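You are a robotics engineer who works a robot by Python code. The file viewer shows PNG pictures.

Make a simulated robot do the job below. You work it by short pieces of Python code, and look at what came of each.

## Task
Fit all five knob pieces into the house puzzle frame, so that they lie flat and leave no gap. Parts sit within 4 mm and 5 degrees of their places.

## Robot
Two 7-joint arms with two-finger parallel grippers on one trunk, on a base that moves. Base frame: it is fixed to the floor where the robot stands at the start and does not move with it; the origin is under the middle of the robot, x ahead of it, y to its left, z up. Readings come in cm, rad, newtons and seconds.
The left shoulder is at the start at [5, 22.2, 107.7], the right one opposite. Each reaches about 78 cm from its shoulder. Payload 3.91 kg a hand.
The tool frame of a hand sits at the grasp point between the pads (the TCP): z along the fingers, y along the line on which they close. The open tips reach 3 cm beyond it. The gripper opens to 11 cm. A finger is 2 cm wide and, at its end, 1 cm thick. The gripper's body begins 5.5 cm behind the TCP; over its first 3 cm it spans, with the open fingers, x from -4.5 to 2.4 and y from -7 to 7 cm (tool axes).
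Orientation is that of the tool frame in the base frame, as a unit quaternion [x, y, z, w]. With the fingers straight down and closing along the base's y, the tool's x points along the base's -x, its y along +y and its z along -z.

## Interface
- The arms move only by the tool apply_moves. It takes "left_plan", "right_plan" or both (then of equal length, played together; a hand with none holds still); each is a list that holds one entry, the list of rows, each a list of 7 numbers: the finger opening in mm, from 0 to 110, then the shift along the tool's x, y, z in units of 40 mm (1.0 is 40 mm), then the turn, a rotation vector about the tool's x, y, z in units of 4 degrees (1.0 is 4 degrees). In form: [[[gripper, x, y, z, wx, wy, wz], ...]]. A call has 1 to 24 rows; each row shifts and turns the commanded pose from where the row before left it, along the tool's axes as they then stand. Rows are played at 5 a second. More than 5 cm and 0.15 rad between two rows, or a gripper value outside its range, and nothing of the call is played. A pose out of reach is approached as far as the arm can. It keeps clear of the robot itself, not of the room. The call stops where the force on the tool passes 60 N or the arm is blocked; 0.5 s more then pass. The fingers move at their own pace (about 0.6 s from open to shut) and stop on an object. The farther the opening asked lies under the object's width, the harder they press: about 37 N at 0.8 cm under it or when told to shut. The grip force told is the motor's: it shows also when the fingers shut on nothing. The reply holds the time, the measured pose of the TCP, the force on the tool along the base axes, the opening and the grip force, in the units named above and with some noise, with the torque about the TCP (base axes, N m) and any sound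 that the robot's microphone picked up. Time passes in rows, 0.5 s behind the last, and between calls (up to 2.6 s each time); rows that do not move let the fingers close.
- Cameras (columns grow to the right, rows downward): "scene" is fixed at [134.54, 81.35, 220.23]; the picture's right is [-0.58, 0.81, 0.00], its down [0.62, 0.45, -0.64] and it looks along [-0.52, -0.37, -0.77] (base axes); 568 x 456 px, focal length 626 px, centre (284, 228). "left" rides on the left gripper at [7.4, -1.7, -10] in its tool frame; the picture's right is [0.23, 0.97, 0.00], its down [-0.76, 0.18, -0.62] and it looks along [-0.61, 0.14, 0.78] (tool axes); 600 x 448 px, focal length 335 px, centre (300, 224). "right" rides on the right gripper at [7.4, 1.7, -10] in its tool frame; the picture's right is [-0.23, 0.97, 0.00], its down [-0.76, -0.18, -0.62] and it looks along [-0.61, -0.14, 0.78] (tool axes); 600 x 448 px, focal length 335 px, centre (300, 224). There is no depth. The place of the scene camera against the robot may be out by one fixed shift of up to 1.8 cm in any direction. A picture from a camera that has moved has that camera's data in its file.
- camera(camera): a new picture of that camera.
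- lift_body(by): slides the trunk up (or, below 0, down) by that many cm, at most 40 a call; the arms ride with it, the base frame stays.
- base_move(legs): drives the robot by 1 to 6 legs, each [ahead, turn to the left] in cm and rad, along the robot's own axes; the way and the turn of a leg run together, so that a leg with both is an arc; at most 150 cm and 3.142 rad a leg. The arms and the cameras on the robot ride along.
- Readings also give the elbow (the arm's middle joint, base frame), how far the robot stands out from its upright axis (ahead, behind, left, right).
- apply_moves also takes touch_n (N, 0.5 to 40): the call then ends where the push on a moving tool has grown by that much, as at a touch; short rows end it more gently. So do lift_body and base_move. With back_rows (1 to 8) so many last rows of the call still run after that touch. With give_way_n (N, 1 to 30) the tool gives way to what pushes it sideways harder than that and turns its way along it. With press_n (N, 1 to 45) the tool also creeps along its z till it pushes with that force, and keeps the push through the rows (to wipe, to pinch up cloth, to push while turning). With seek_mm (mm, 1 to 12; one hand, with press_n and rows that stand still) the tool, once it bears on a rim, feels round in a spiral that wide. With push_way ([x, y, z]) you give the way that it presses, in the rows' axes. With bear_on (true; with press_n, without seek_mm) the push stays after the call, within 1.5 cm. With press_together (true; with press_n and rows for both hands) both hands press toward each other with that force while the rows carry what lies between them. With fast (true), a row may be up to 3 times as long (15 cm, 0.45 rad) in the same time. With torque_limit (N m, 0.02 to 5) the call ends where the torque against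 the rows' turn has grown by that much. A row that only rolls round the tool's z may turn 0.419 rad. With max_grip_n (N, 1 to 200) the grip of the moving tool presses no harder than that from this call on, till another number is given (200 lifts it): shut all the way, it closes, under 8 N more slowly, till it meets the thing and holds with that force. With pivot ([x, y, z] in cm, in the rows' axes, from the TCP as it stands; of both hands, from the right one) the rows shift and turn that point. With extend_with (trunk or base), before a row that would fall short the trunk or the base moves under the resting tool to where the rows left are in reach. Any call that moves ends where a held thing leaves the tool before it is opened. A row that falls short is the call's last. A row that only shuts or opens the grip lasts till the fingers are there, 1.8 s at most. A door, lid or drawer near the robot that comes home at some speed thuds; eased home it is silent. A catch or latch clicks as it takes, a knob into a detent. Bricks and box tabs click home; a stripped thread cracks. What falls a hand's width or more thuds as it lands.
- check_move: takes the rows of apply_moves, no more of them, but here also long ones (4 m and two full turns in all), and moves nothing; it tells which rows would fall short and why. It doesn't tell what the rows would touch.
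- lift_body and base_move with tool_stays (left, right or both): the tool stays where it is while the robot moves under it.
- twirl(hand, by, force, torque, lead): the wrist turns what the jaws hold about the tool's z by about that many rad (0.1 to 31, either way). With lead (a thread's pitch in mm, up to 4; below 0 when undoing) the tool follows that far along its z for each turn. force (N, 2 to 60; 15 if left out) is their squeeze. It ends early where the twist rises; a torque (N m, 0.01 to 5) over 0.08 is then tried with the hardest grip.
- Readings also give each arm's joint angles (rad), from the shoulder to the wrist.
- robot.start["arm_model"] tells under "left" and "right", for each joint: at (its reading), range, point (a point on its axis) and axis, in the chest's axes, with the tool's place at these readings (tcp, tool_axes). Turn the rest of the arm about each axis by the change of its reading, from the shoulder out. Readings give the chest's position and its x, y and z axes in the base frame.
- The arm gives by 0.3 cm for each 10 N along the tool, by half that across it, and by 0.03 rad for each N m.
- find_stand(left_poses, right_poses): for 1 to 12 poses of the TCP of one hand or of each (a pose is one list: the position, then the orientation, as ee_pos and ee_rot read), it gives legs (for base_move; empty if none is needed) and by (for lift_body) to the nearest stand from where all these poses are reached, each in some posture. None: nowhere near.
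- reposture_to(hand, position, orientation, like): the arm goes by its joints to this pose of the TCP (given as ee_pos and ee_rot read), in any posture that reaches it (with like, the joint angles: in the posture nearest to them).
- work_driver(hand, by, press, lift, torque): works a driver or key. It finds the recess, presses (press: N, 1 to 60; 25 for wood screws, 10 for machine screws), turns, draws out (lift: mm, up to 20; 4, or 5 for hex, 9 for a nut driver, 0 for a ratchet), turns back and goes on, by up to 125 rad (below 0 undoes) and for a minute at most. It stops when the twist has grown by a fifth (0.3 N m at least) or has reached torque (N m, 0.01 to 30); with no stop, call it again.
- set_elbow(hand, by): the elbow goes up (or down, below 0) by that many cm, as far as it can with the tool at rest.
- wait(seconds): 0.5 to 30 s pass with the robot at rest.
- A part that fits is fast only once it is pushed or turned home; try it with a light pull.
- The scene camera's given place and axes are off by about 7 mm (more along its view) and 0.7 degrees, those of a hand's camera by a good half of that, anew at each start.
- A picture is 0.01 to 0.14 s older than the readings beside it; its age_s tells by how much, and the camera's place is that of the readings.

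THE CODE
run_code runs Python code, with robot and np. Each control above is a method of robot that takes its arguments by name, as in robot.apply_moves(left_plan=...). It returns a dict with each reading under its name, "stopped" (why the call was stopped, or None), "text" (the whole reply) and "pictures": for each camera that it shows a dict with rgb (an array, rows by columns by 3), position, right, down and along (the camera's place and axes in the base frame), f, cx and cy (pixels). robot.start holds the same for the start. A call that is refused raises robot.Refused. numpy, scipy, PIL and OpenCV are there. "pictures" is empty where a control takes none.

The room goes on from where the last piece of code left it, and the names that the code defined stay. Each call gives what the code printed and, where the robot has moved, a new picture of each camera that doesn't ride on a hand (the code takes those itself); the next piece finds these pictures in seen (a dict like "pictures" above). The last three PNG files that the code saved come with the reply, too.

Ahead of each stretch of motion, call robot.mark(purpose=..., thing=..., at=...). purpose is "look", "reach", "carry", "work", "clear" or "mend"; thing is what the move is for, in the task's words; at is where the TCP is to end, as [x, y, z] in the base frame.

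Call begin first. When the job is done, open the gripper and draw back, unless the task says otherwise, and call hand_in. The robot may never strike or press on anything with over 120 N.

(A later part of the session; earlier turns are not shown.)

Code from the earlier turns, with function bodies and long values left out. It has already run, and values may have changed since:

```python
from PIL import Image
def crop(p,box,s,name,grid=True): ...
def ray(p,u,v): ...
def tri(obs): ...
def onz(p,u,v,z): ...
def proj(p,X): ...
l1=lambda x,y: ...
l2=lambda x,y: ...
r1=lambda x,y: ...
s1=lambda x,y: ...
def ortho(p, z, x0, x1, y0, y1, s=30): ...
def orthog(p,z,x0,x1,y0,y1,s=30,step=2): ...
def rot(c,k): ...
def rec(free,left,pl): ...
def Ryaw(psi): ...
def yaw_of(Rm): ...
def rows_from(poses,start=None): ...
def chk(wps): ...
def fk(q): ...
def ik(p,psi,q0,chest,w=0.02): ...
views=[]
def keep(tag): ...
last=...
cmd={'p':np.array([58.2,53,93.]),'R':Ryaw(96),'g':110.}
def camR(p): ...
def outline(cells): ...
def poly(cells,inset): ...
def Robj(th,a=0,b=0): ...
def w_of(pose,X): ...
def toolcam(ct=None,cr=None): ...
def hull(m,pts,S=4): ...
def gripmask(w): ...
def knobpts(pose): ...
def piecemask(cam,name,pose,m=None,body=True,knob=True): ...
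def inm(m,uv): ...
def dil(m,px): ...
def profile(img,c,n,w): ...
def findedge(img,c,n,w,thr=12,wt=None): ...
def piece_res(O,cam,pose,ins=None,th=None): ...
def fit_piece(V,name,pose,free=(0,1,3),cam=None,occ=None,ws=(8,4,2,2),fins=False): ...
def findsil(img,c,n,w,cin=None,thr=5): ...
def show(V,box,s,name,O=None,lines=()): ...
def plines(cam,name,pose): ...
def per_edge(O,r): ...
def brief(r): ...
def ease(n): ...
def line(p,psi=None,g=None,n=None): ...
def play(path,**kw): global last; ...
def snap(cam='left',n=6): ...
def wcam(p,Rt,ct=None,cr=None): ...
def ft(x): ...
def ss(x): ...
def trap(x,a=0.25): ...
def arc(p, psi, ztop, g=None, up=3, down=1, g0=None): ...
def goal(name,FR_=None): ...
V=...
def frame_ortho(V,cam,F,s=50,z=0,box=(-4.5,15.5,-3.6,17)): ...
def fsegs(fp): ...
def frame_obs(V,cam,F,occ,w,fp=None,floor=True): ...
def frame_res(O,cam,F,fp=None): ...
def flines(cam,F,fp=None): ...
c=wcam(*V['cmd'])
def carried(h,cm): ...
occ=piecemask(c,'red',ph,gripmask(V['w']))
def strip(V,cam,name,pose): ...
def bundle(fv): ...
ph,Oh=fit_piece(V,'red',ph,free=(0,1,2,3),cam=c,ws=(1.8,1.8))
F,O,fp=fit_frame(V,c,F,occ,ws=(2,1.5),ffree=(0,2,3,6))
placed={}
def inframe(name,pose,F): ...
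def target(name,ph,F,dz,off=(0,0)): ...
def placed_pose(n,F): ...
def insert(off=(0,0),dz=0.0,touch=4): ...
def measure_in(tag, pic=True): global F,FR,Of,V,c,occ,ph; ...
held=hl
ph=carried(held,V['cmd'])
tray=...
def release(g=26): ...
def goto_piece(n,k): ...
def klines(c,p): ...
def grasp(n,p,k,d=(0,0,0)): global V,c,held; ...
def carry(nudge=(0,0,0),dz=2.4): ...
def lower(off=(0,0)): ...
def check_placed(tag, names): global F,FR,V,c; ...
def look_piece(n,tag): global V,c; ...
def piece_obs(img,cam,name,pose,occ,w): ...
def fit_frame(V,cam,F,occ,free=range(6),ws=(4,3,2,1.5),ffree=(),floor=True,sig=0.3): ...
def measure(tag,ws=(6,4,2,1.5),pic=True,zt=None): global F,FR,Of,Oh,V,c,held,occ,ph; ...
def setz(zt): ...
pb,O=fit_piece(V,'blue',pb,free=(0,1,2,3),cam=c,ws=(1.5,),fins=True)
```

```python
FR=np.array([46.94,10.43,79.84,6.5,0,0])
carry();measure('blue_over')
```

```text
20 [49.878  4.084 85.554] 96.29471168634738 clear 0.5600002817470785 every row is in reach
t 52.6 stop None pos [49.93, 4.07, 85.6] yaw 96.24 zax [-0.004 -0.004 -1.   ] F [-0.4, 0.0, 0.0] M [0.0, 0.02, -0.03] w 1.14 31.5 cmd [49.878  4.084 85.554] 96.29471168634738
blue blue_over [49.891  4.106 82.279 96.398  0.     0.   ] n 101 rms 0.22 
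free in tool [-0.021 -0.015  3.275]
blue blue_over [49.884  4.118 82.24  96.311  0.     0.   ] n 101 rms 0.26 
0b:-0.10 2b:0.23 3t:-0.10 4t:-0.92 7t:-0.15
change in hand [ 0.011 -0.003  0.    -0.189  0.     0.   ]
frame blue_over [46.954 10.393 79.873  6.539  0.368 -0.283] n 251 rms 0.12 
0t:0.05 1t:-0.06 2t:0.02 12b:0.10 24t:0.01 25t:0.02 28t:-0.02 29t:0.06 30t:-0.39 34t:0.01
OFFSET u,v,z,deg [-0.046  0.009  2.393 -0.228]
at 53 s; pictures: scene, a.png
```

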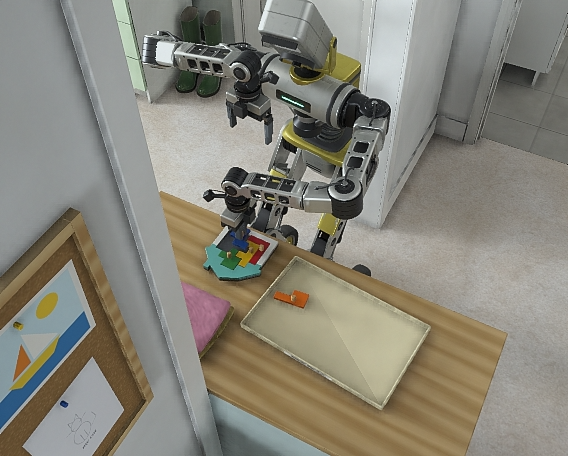

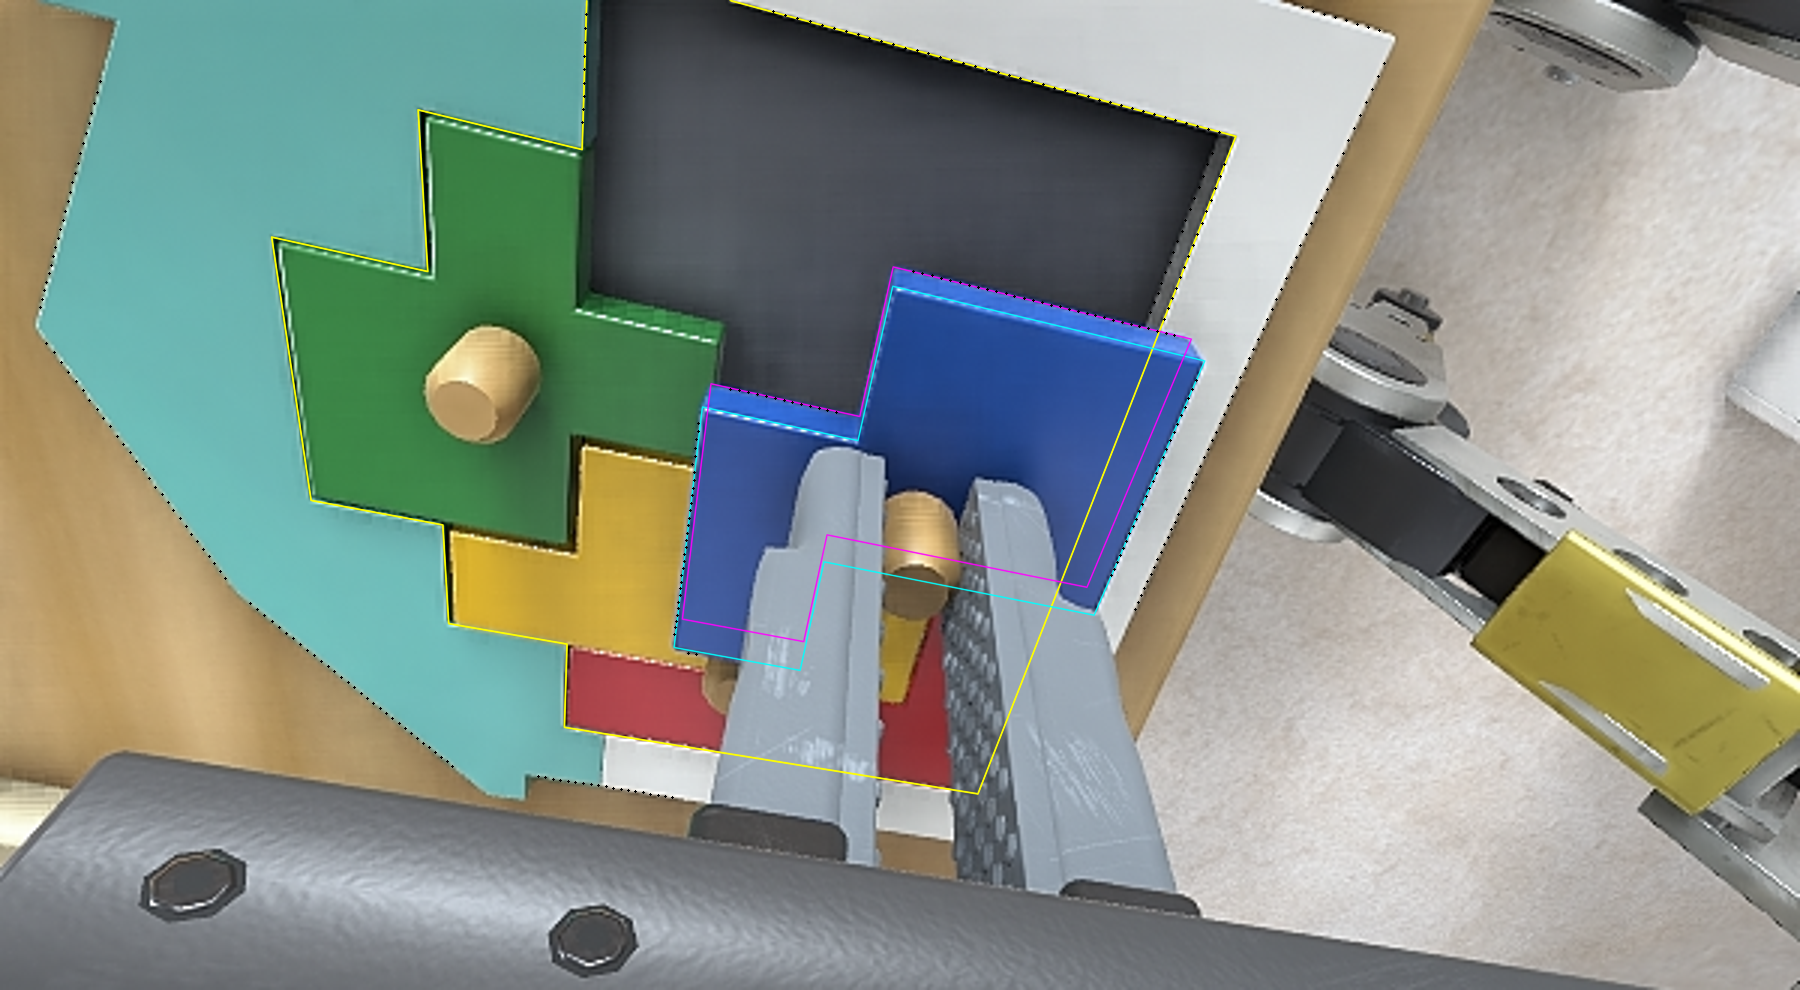

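```python
setz(3.285);views.pop();measure('blue_over',pic=False)
lower((-0.02,-0.03))
```

```text
blue blue_over [49.891  4.106 82.279 96.399  0.     0.   ] n 101 rms 0.22 
free in tool [-0.021 -0.015  3.275]
blue blue_over [49.889  4.11  82.269 96.379  0.     0.   ] n 101 rms 0.19 
0b:-0.07 2b:0.10 3t:0.01 4t:-0.64 7t:-0.03
change in hand [-0.001  0.007  0.     0.068  0.     0.   ]
frame blue_over [46.954 10.393 79.873  6.539  0.368 -0.284] n 251 rms 0.12 
0t:0.05 1t:-0.06 2t:0.01 12b:0.09 24t:0.01 25t:0.02 28t:-0.02 29t:0.06 30t:-0.39 34t:0.01
OFFSET u,v,z,deg [-0.037  0.014  2.422 -0.16 ]
t 53.4 stop None pos [49.89, 3.97, 84.35] yaw 96.24 zax [-0.004 -0.002 -1.   ] F [-0.6, -0.5, 0.0] M [-0.01, 0.01, -0.02] w 1.14 31.1 cmd [49.843  4.07  84.232] 96.4549587884416
blue blue_low [49.859  4.088 80.969 96.568  0.     0.   ] n 100 rms 0.16 
free in tool [-0.016 -0.018  3.264]
blue blue_low [49.855  4.094 80.947 96.522  0.     0.   ] n 100 rms 0.18 
0b:-0.04 2b:0.09 3t:-0.08 4t:-0.89 7t:-0.07
change in hand [ 0.001 -0.002  0.    -0.017  0.     0.   ]
frame blue_low [46.891 10.433 79.865  6.728  0.352 -0.467] n 217 rms 0.19 
0t:0.02 1t:-0.11 2t:0.09 12b:0.13 14b:-0.22 24t:-0.01 25t:0.00 29t:0.06 30t:-0.60 34t:-0.04
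OFFSET u,v,z,deg [ 0.037  0.011  1.097 -0.206]
at 53 s; pictures: scene, a.png
```

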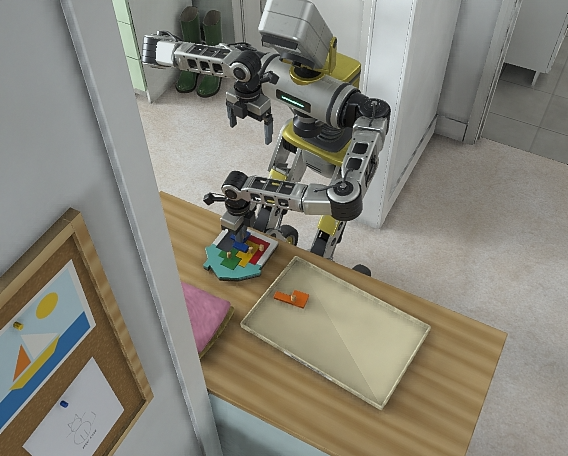

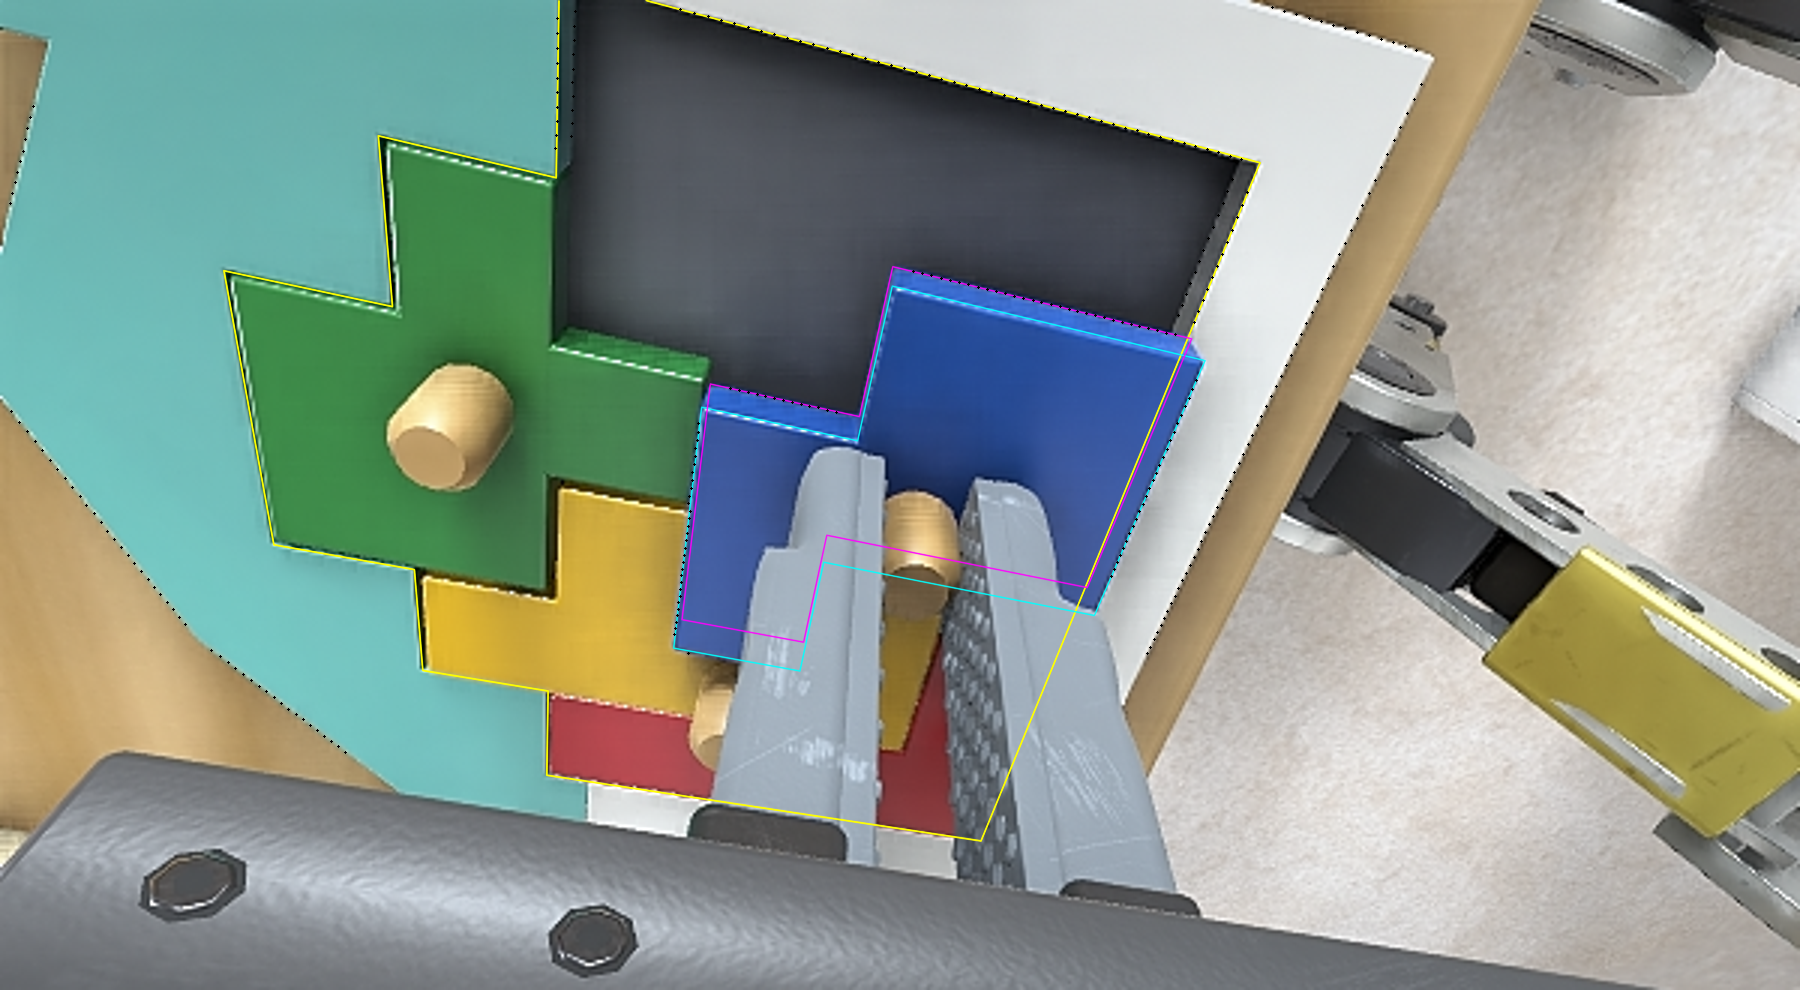

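```python
insert((-0.03,-0.03),dz=0.02)
if not last['stopped']: measure_in('blue_in')
```

```text
t 54.8 stop None pos [49.85, 4.05, 83.25] yaw 96.81 zax [-0.004 -0.002 -1.   ] F [-1.3, -1.0, 0.8] M [0.02, 0.01, 0.02] w 1.14 31.2 cmd [49.804  4.139 83.155] 96.66087803534411
frame blue_in [46.924 10.391 79.786  6.442  0.311 -0.414] n 186 rms 0.16 
OFFSET u,v,z,deg [-0.087 -0.024  0.096  0.286]
at 55 s; pictures: scene, a.png
```

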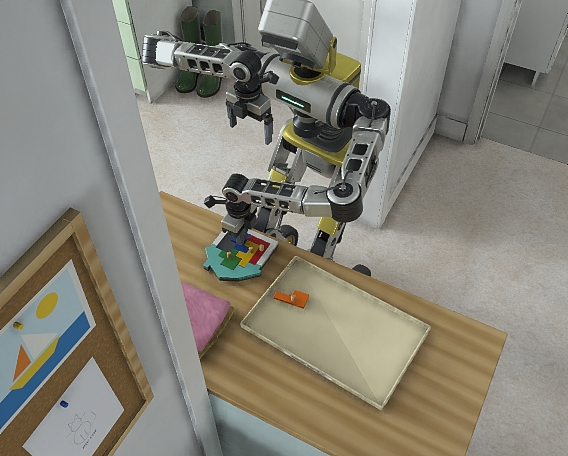

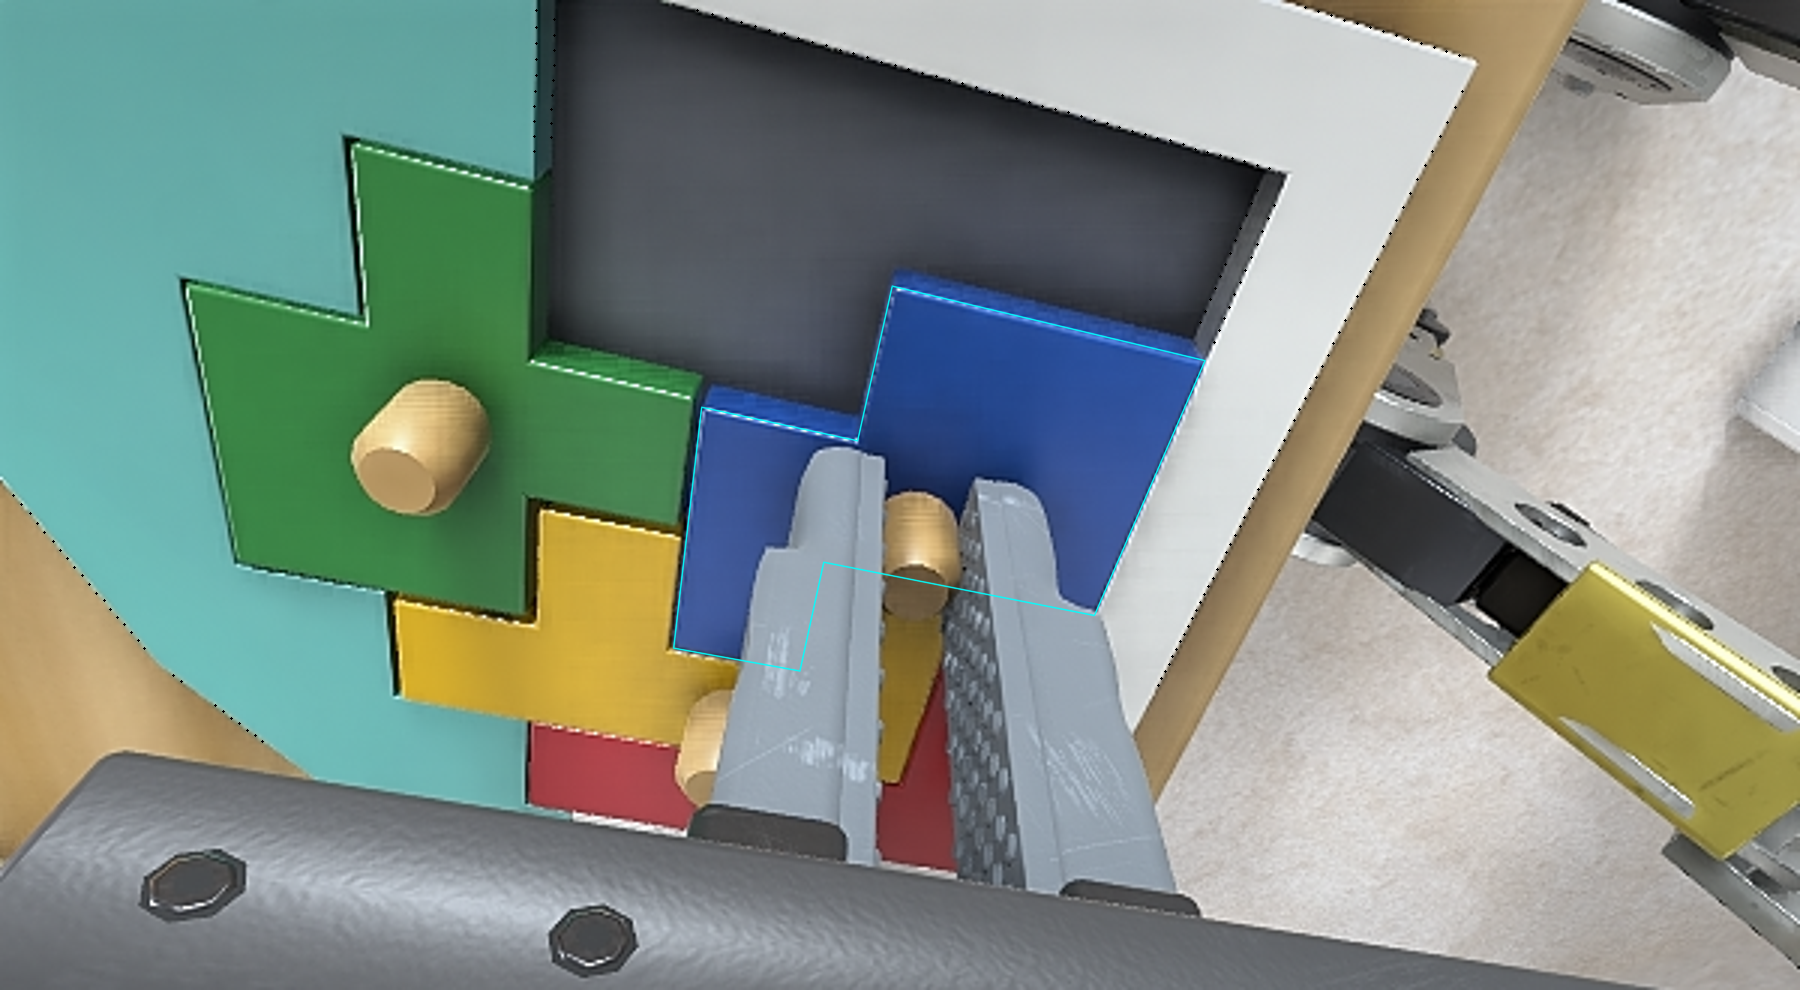

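```python
placed['blue']=inframe('blue',ph,F);placed['blue'][2]=0.04
release();Vb=keep('blue_rel');show(Vb,(0,0,600,330),3,'b.png')
po=goto_piece('orange',90)
```

```text
t 55.4 stop None pos [49.75, 4.13, 83.18] yaw 96.81 zax [-0.001 -0.001 -1.   ] F [1.1, 0.5, 0.6] M [0.03, 0.01, 0.04] w 2.53 0.1 cmd [49.804  4.139 83.155] 96.66087803534411
12 every row is in reach
t 58.1 stop None pos [57.32, 27.64, 85.49] yaw 103.07 zax [ 0.004 -0.001 -1.   ] F [-0.6, -0.2, 0.4] M [0.01, -0.01, 0.03] w 3.54 0.1 cmd [57.35 27.6  85.3 ] 103.2
orange orange_near [57.301 27.564 79.17  13.917  0.     0.   ] n 76 rms 0.50 
orange orange_near [57.207 27.626 78.929 14.234  0.     0.   ] n 90 rms 0.32 
orange orange_near [57.293 27.56  79.17  14.08   0.     0.   ] n 83 rms 0.97 
orange orange_near [57.207 27.626 78.929 14.235  0.     0.   ] n 90 rms 0.32 
orange orange_near [57.301 27.564 79.17  13.917  0.     0.   ] n 76 rms 0.50 
orange orange_near [57.207 27.626 78.929 14.233  0.     0.   ] n 90 rms 0.32 
orange orange_near [57.301 27.564 79.17  13.917  0.     0.   ] n 76 rms 0.50 
orange orange_near [57.207 27.626 78.929 14.234  0.     0.   ] n 90 rms 0.32 
orange orange_near [57.294 27.562 79.17  14.053  0.     0.   ] n 89 rms 0.69 
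orange orange_near [57.207 27.626 78.929 14.234  0.     0.   ] n 90 rms 0.32 
BEST 76 90 [57.207 27.626 78.929 14.234  0.     0.   ]
0t:0.01 1b:-0.23 2t:0.03 3b:0.08 5t:-0.03
at 58 s; pictures: scene, b.png, a.png
```

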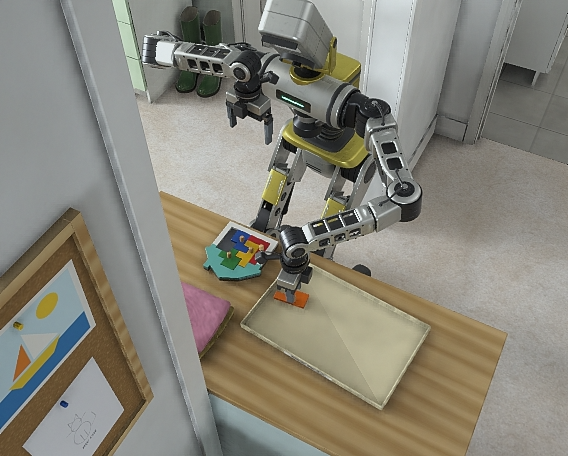

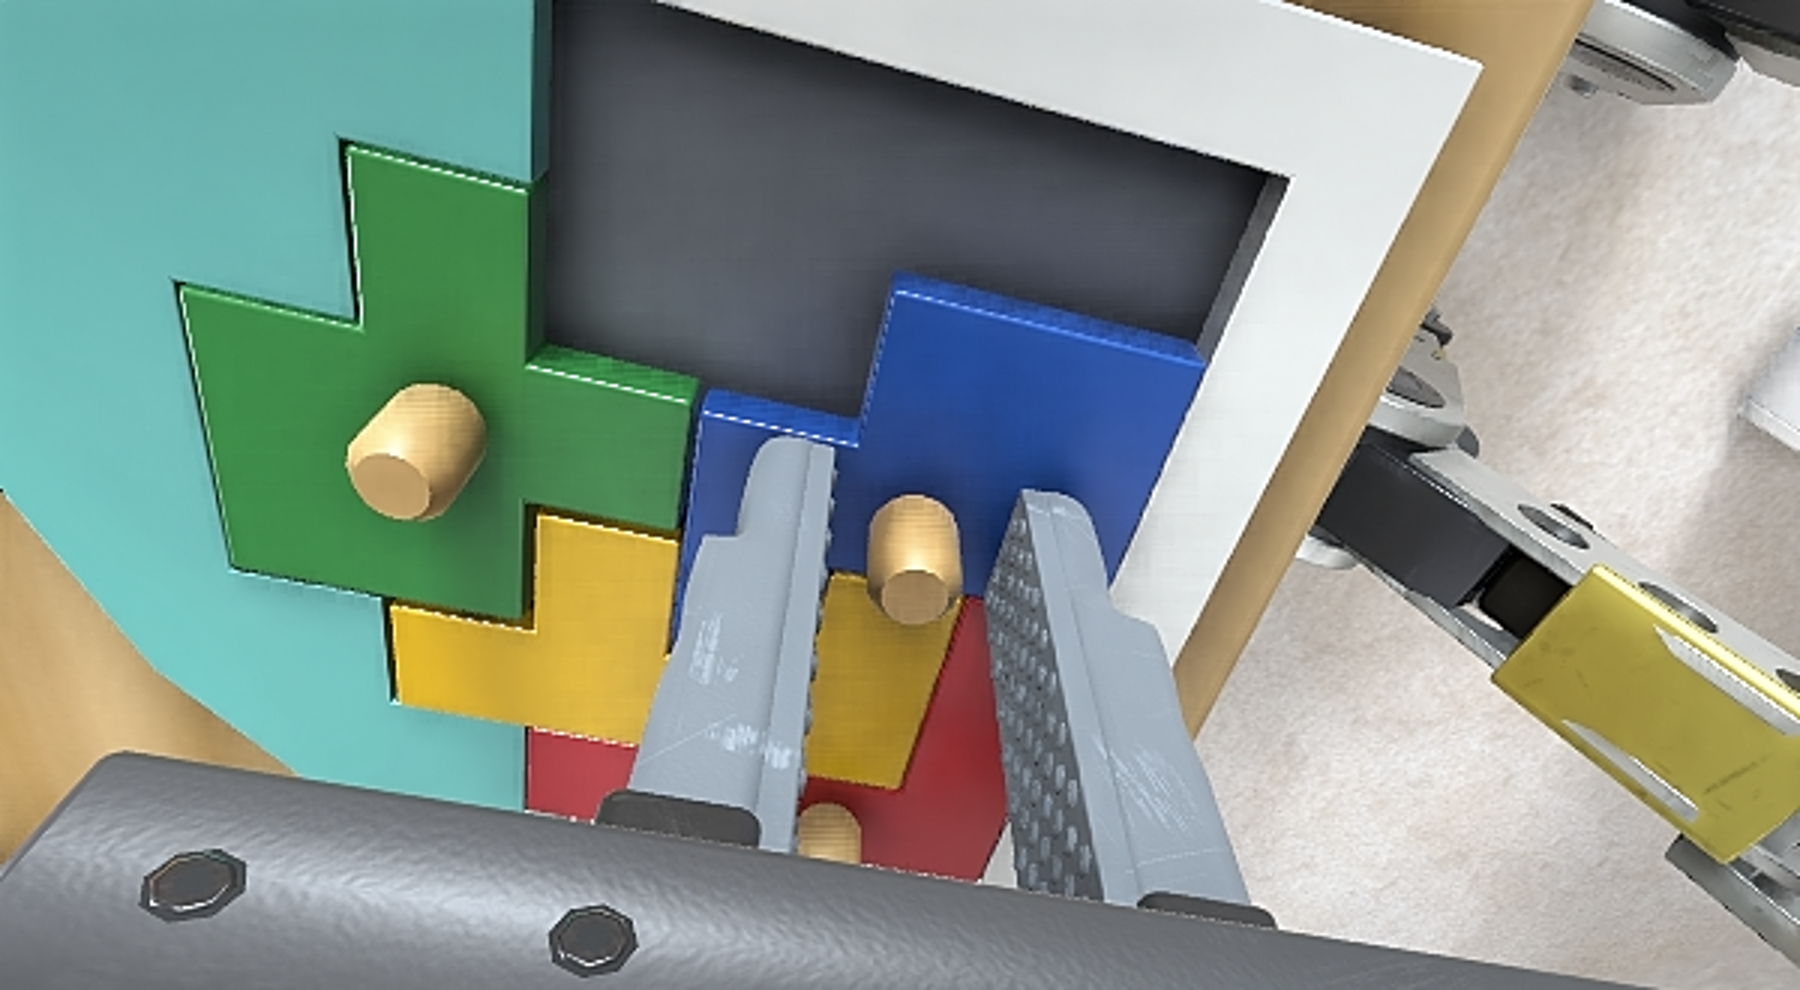

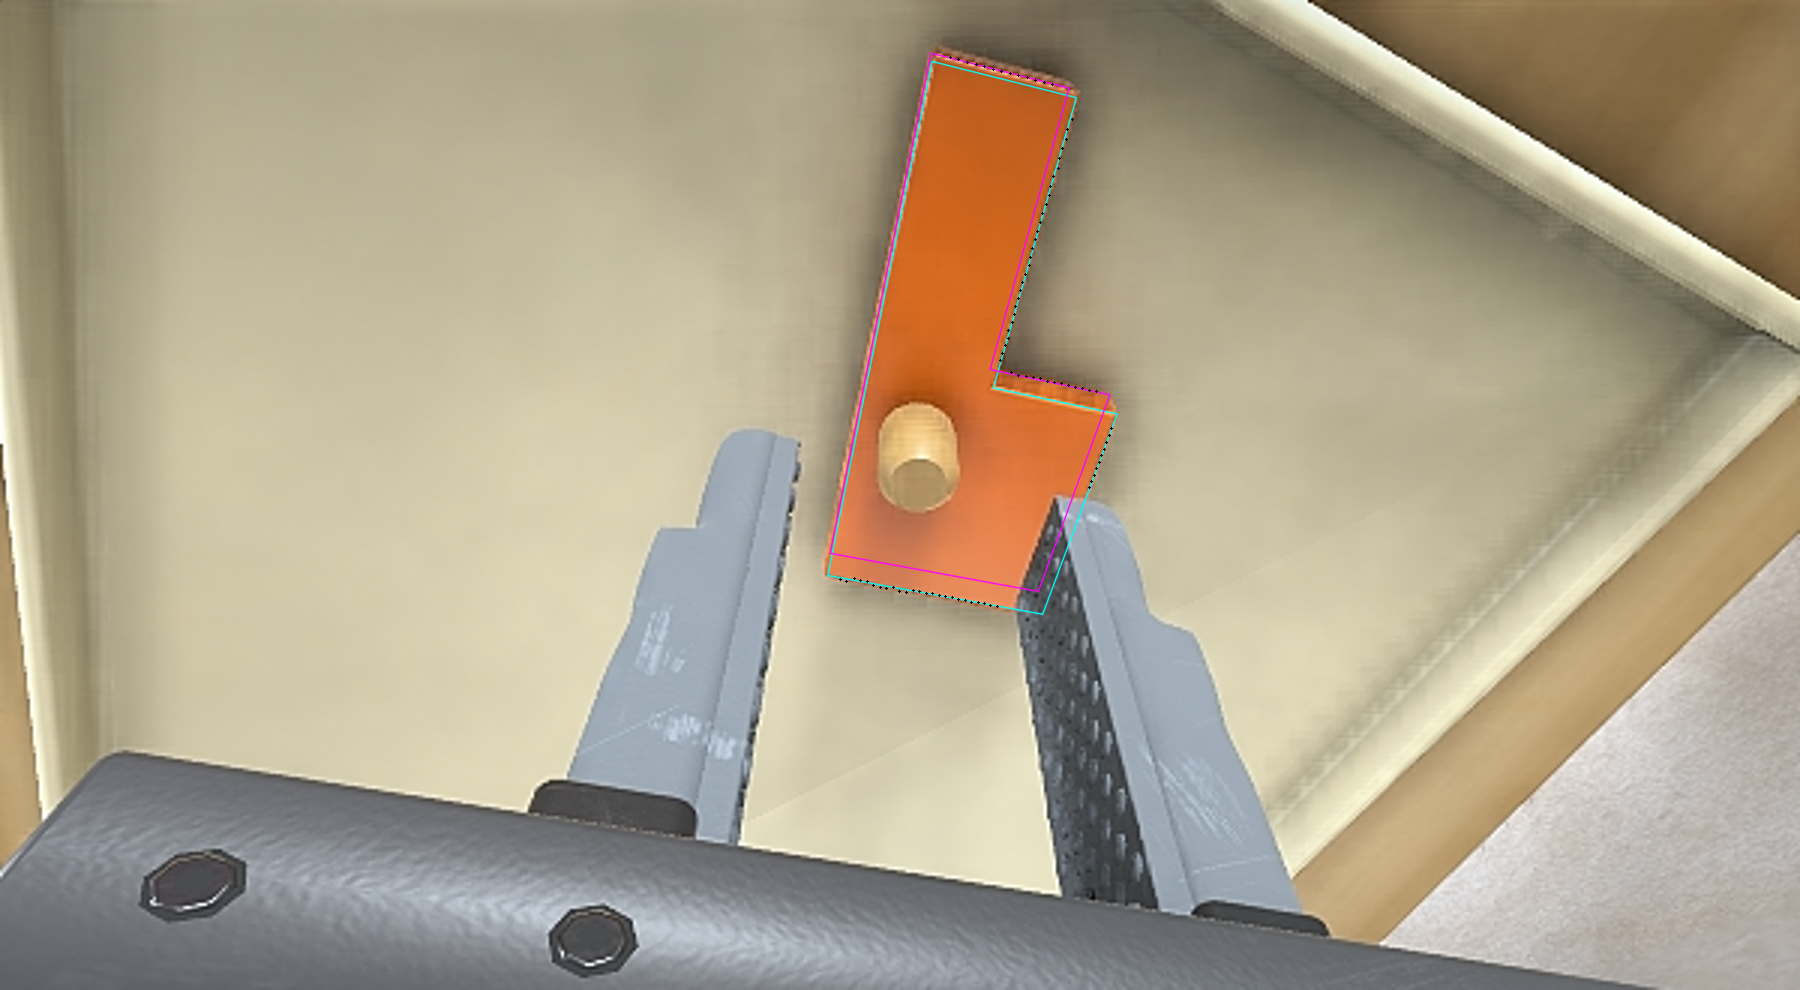

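```python
q=np.array([57.3,27.5,79.2,13.6,0,0])
po,O=fit_piece(V,'orange',q,free=(0,1,2,3),cam=c,ws=(1.8,1.5,1.5));per_edge(O,piece_res(O,c,po))
show(V,(250,0,400,220),5,'b.png',O,plines(c,'orange',po)+klines(c,po))
def grasp(n,p,k,d=(0,0,0)):
    global held,V,c
    tg=np.r_[p[:2],82.55]+d;psi=p[3]+k
    assert abs(p[2]-79.2)<0.25 and np.linalg.norm(tg[:2]-cmd['p'][:2])<0.8 and abs(psi-cmd['psi'])<6
    robot.mark(purpose='reach',thing=n+' knob piece',at=tg.tolist())
    play(line(tg,psi,30,n=4)+[(tg,psi,3)])
    V=keep(n+'_grip');c=wcam(*V['cmd']);Image.fromarray(V['rgb']).save('a.png')
    q,O=fit_piece(V,n,p,free=(0,1,2,3),cam=c,ws=(1.95,1.95,1.8,1.5));per_edge(O,piece_res(O,c,q))
    show(V,(220,0,420,260),5,'a.png',O,plines(c,n,q)+klines(c,q));held=dict(name=n,pose=q.copy(),cmd=V['cmd']);print('in tool',cmd['R'].inv().apply(q[:3]-cmd['p']))
grasp('orange',po,90,(0,0,-0.05))
```

```text
orange orange_near [57.303 27.525 79.139 13.632  0.     0.   ] n 90 rms 0.33 
0t:0.01 1b:0.15 2t:-0.06 3b:-0.03 5t:0.36
t 59.7 stop None pos [57.39, 27.64, 82.58] yaw 103.56 zax [ 0.002 -0.001 -1.   ] F [-0.5, 0.6, 0.7] M [-0.02, 0.01, -0.01] w 1.14 30.4 cmd [57.303 27.525 82.5  ] 103.63217356283172
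orange orange_grip [57.334 27.47  79.231 13.672  0.     0.   ] n 68 rms 0.23 
0t:0.15 1b:-0.04 2t:-0.09 3b:0.01 5t:-0.32
in tool [ 0.06  -0.017  3.269]
at 60 s; pictures: scene, b.png, a.png
```

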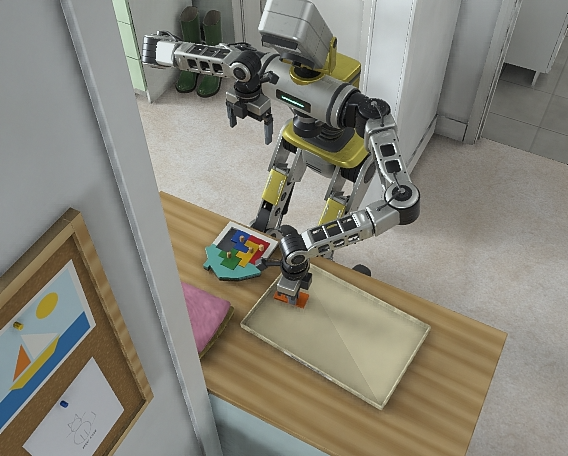

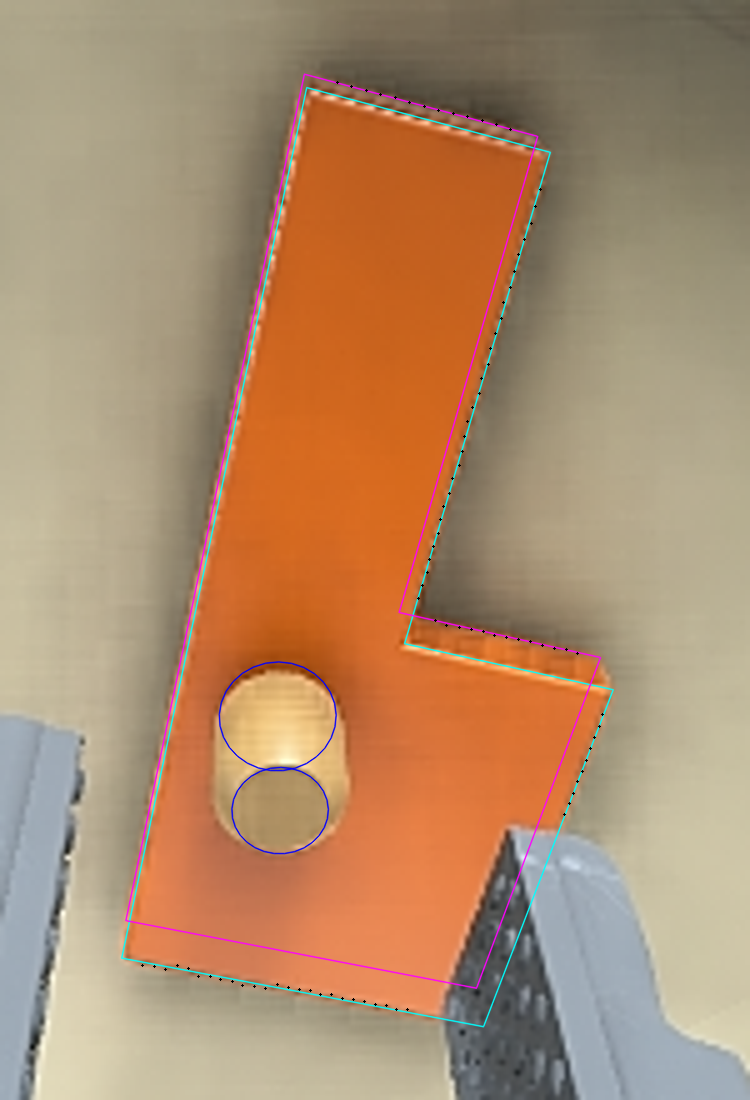

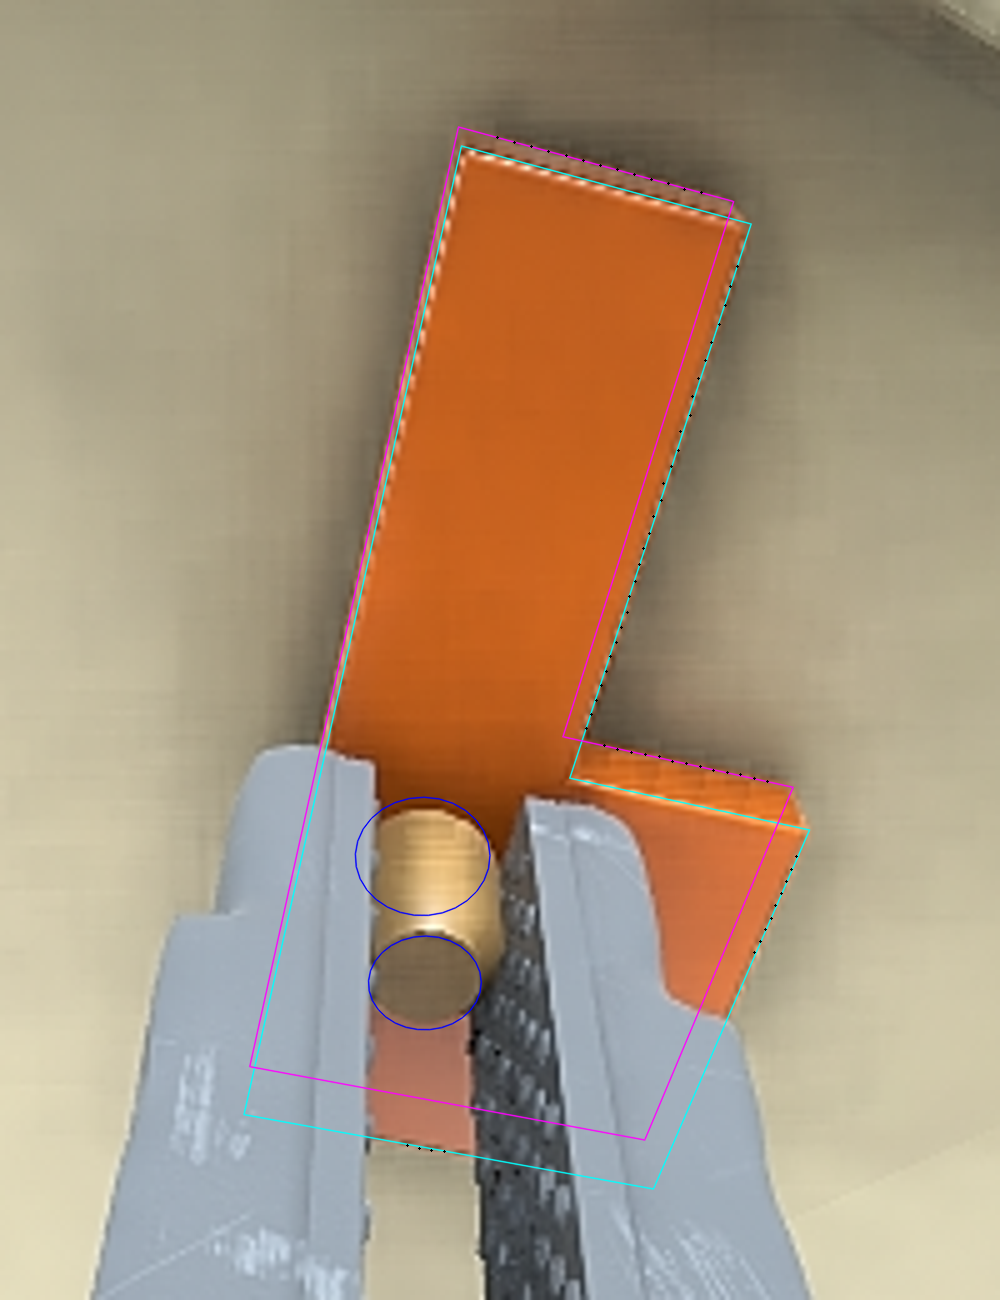

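```python
setz(3.3);FR=np.array([46.91,10.42,79.84,6.5,0,0])
_m=measure
def measure(tag,ws=(6,4,2,1.5),pic=True):
    global V,c,ph,F,FR,held,occ,Oh,Of
    V=keep(tag);c=wcam(*V['cmd']);n=held['name'];Image.fromarray(V['rgb']).save('a.png')
    oc0=gripmask(V['w'])
    for k in placed:piecemask(c,k,placed_pose(k,FR),oc0,body=False)
    q=carried(held,V['cmd'])
    qf,_=fit_piece(V,n,q,free=(0,1,2,3),cam=c,occ=oc0,ws=(1.8,1.5));print('free in tool',cmd['R'].inv().apply(qf[:3]-cmd['p']))
    ph,Oh=fit_piece(V,n,q,cam=c,occ=oc0,ws=(1.8,1.5));per_edge(Oh,piece_res(Oh,c,ph));print('change in hand',ph-q)
    occ=piecemask(c,n,ph,oc0.copy())
    for k in placed:piecemask(c,k,placed_pose(k,FR),occ)
    F,Of,_=fit_frame(V,c,FR,occ,ws=ws);per_edge(Of,frame_res(Of,c,F))
    FR=F.copy();held=dict(name=n,pose=ph.copy(),cmd=V['cmd']);V['F']=F.copy();V['Of']=Of;V['ph']=ph.copy();V['Oh']=Oh
    print('OFFSET u,v,z,deg',inframe(n,ph,F))
    if pic:show(V,(0,0,600,330),3,'a.png',np.r_[Oh,Of],flines(c,F)[:12]+plines(c,n,ph))
carry();measure('orange_over')
```

```text
22 [52.569  0.006 85.54 ] 6.4600429858550825 clear 0.8818391295198467 every row is in reach
t 64.5 stop None pos [52.66, -0.07, 85.59] yaw 6.54 zax [ 0.002  0.002 -1.   ] F [-0.8, 0.3, -0.3] M [-0.02, -0.02, 0.01] w 1.14 31.9 cmd [52.569  0.006 85.54 ] 6.4600429858550825
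orange orange_over [ 52.503  -0.015  82.288 -83.491   0.      0.   ] n 68 rms 0.20 
free in tool [ 0.068 -0.013  3.252]
orange orange_over [ 52.512  -0.004  82.24  -83.536   0.      0.   ] n 68 rms 0.24 
0t:0.04 1b:0.14 2t:-0.02 3b:-0.11 5t:-0.69
change in hand [-0.015  0.007  0.    -0.036  0.     0.   ]
frame orange_over [46.961 10.422 79.901  6.505 -0.164 -0.19 ] n 219 rms 0.16 
0t:-0.33 1t:-0.20 25t:-0.06 26t:0.10 27t:0.22 28t:0.03 29t:-0.06 30t:-0.08 31t:-0.28 32t:-0.13 33t:0.23
OFFSET u,v,z,deg [-0.005 -0.059  2.291 -0.041]
at 65 s; pictures: scene, a.png
```

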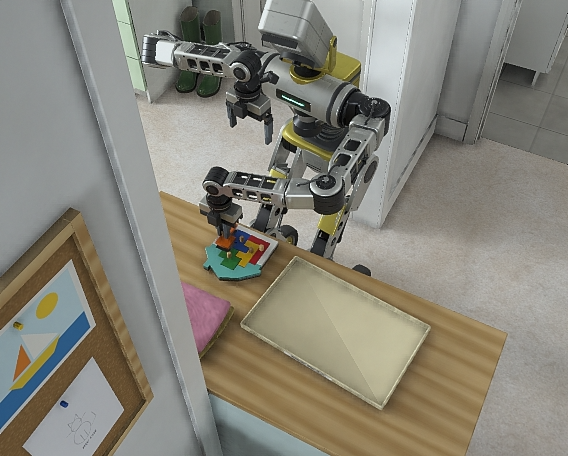

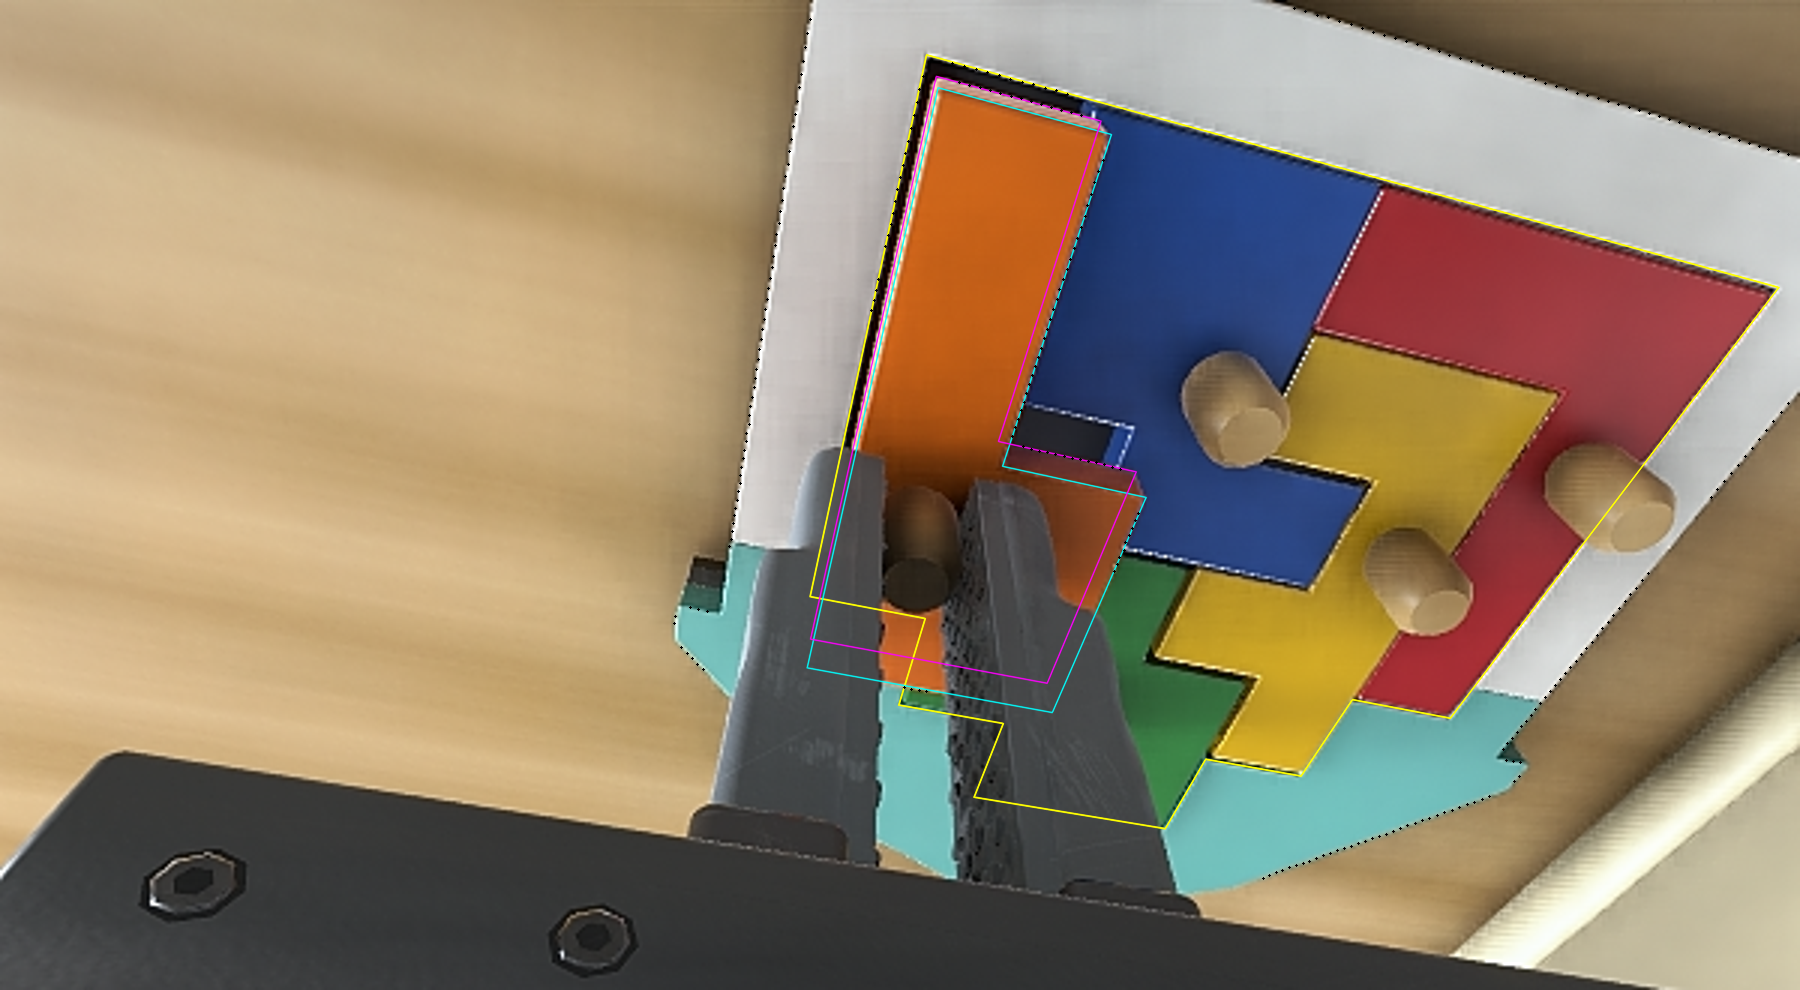

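```python
setz(3.265);views.pop();measure('orange_over',pic=False)
lower((-0.03,0.0))
```

```text
orange orange_over [ 52.503  -0.015  82.288 -83.492   0.      0.   ] n 68 rms 0.20 
free in tool [ 0.068 -0.013  3.252]
orange orange_over [ 52.505  -0.012  82.275 -83.505   0.      0.   ] n 68 rms 0.18 
0t:0.18 1b:-0.00 2t:-0.04 3b:-0.03 5t:-0.39
change in hand [ 0.012 -0.001  0.     0.031  0.     0.   ]
frame orange_over [46.961 10.421 79.901  6.508 -0.146 -0.19 ] n 212 rms 0.16 
0t:-0.33 1t:-0.28 25t:-0.06 26t:0.11 27t:0.22 28t:0.03 29t:-0.06 30t:-0.07 31t:-0.24 32t:-0.13 33t:0.20
OFFSET u,v,z,deg [ 0.001 -0.067  2.329 -0.013]
t 65.5 stop None pos [52.71, -0.03, 84.32] yaw 6.54 zax [ 0.002  0.002 -1.   ] F [0.3, 0.3, -1.2] M [0.01, -0.01, -0.03] w 1.14 30.7 cmd [52.635  0.041 84.311] 6.472800832700884
orange orange_low [ 52.571   0.021  81.047 -83.498   0.      0.   ] n 67 rms 0.18 
free in tool [ 0.066 -0.013  3.264]
orange orange_low [ 52.572   0.021  81.046 -83.498   0.      0.   ] n 67 rms 0.18 
0t:0.15 1b:0.02 2t:-0.04 3b:-0.00 5t:-0.43
change in hand [-0.    -0.002  0.    -0.006  0.     0.   ]
frame orange_low [46.905 10.373 79.85   6.464 -0.161 -0.15 ] n 201 rms 0.14 
0t:-0.18 1t:-0.15 25t:-0.02 26t:0.13 27t:0.22 28t:0.03 29t:-0.07 30t:-0.05 31t:-0.09 32t:-0.06 33t:0.19
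OFFSET u,v,z,deg [-0.072  0.068  1.152  0.038]
at 66 s; pictures: scene, a.png
```

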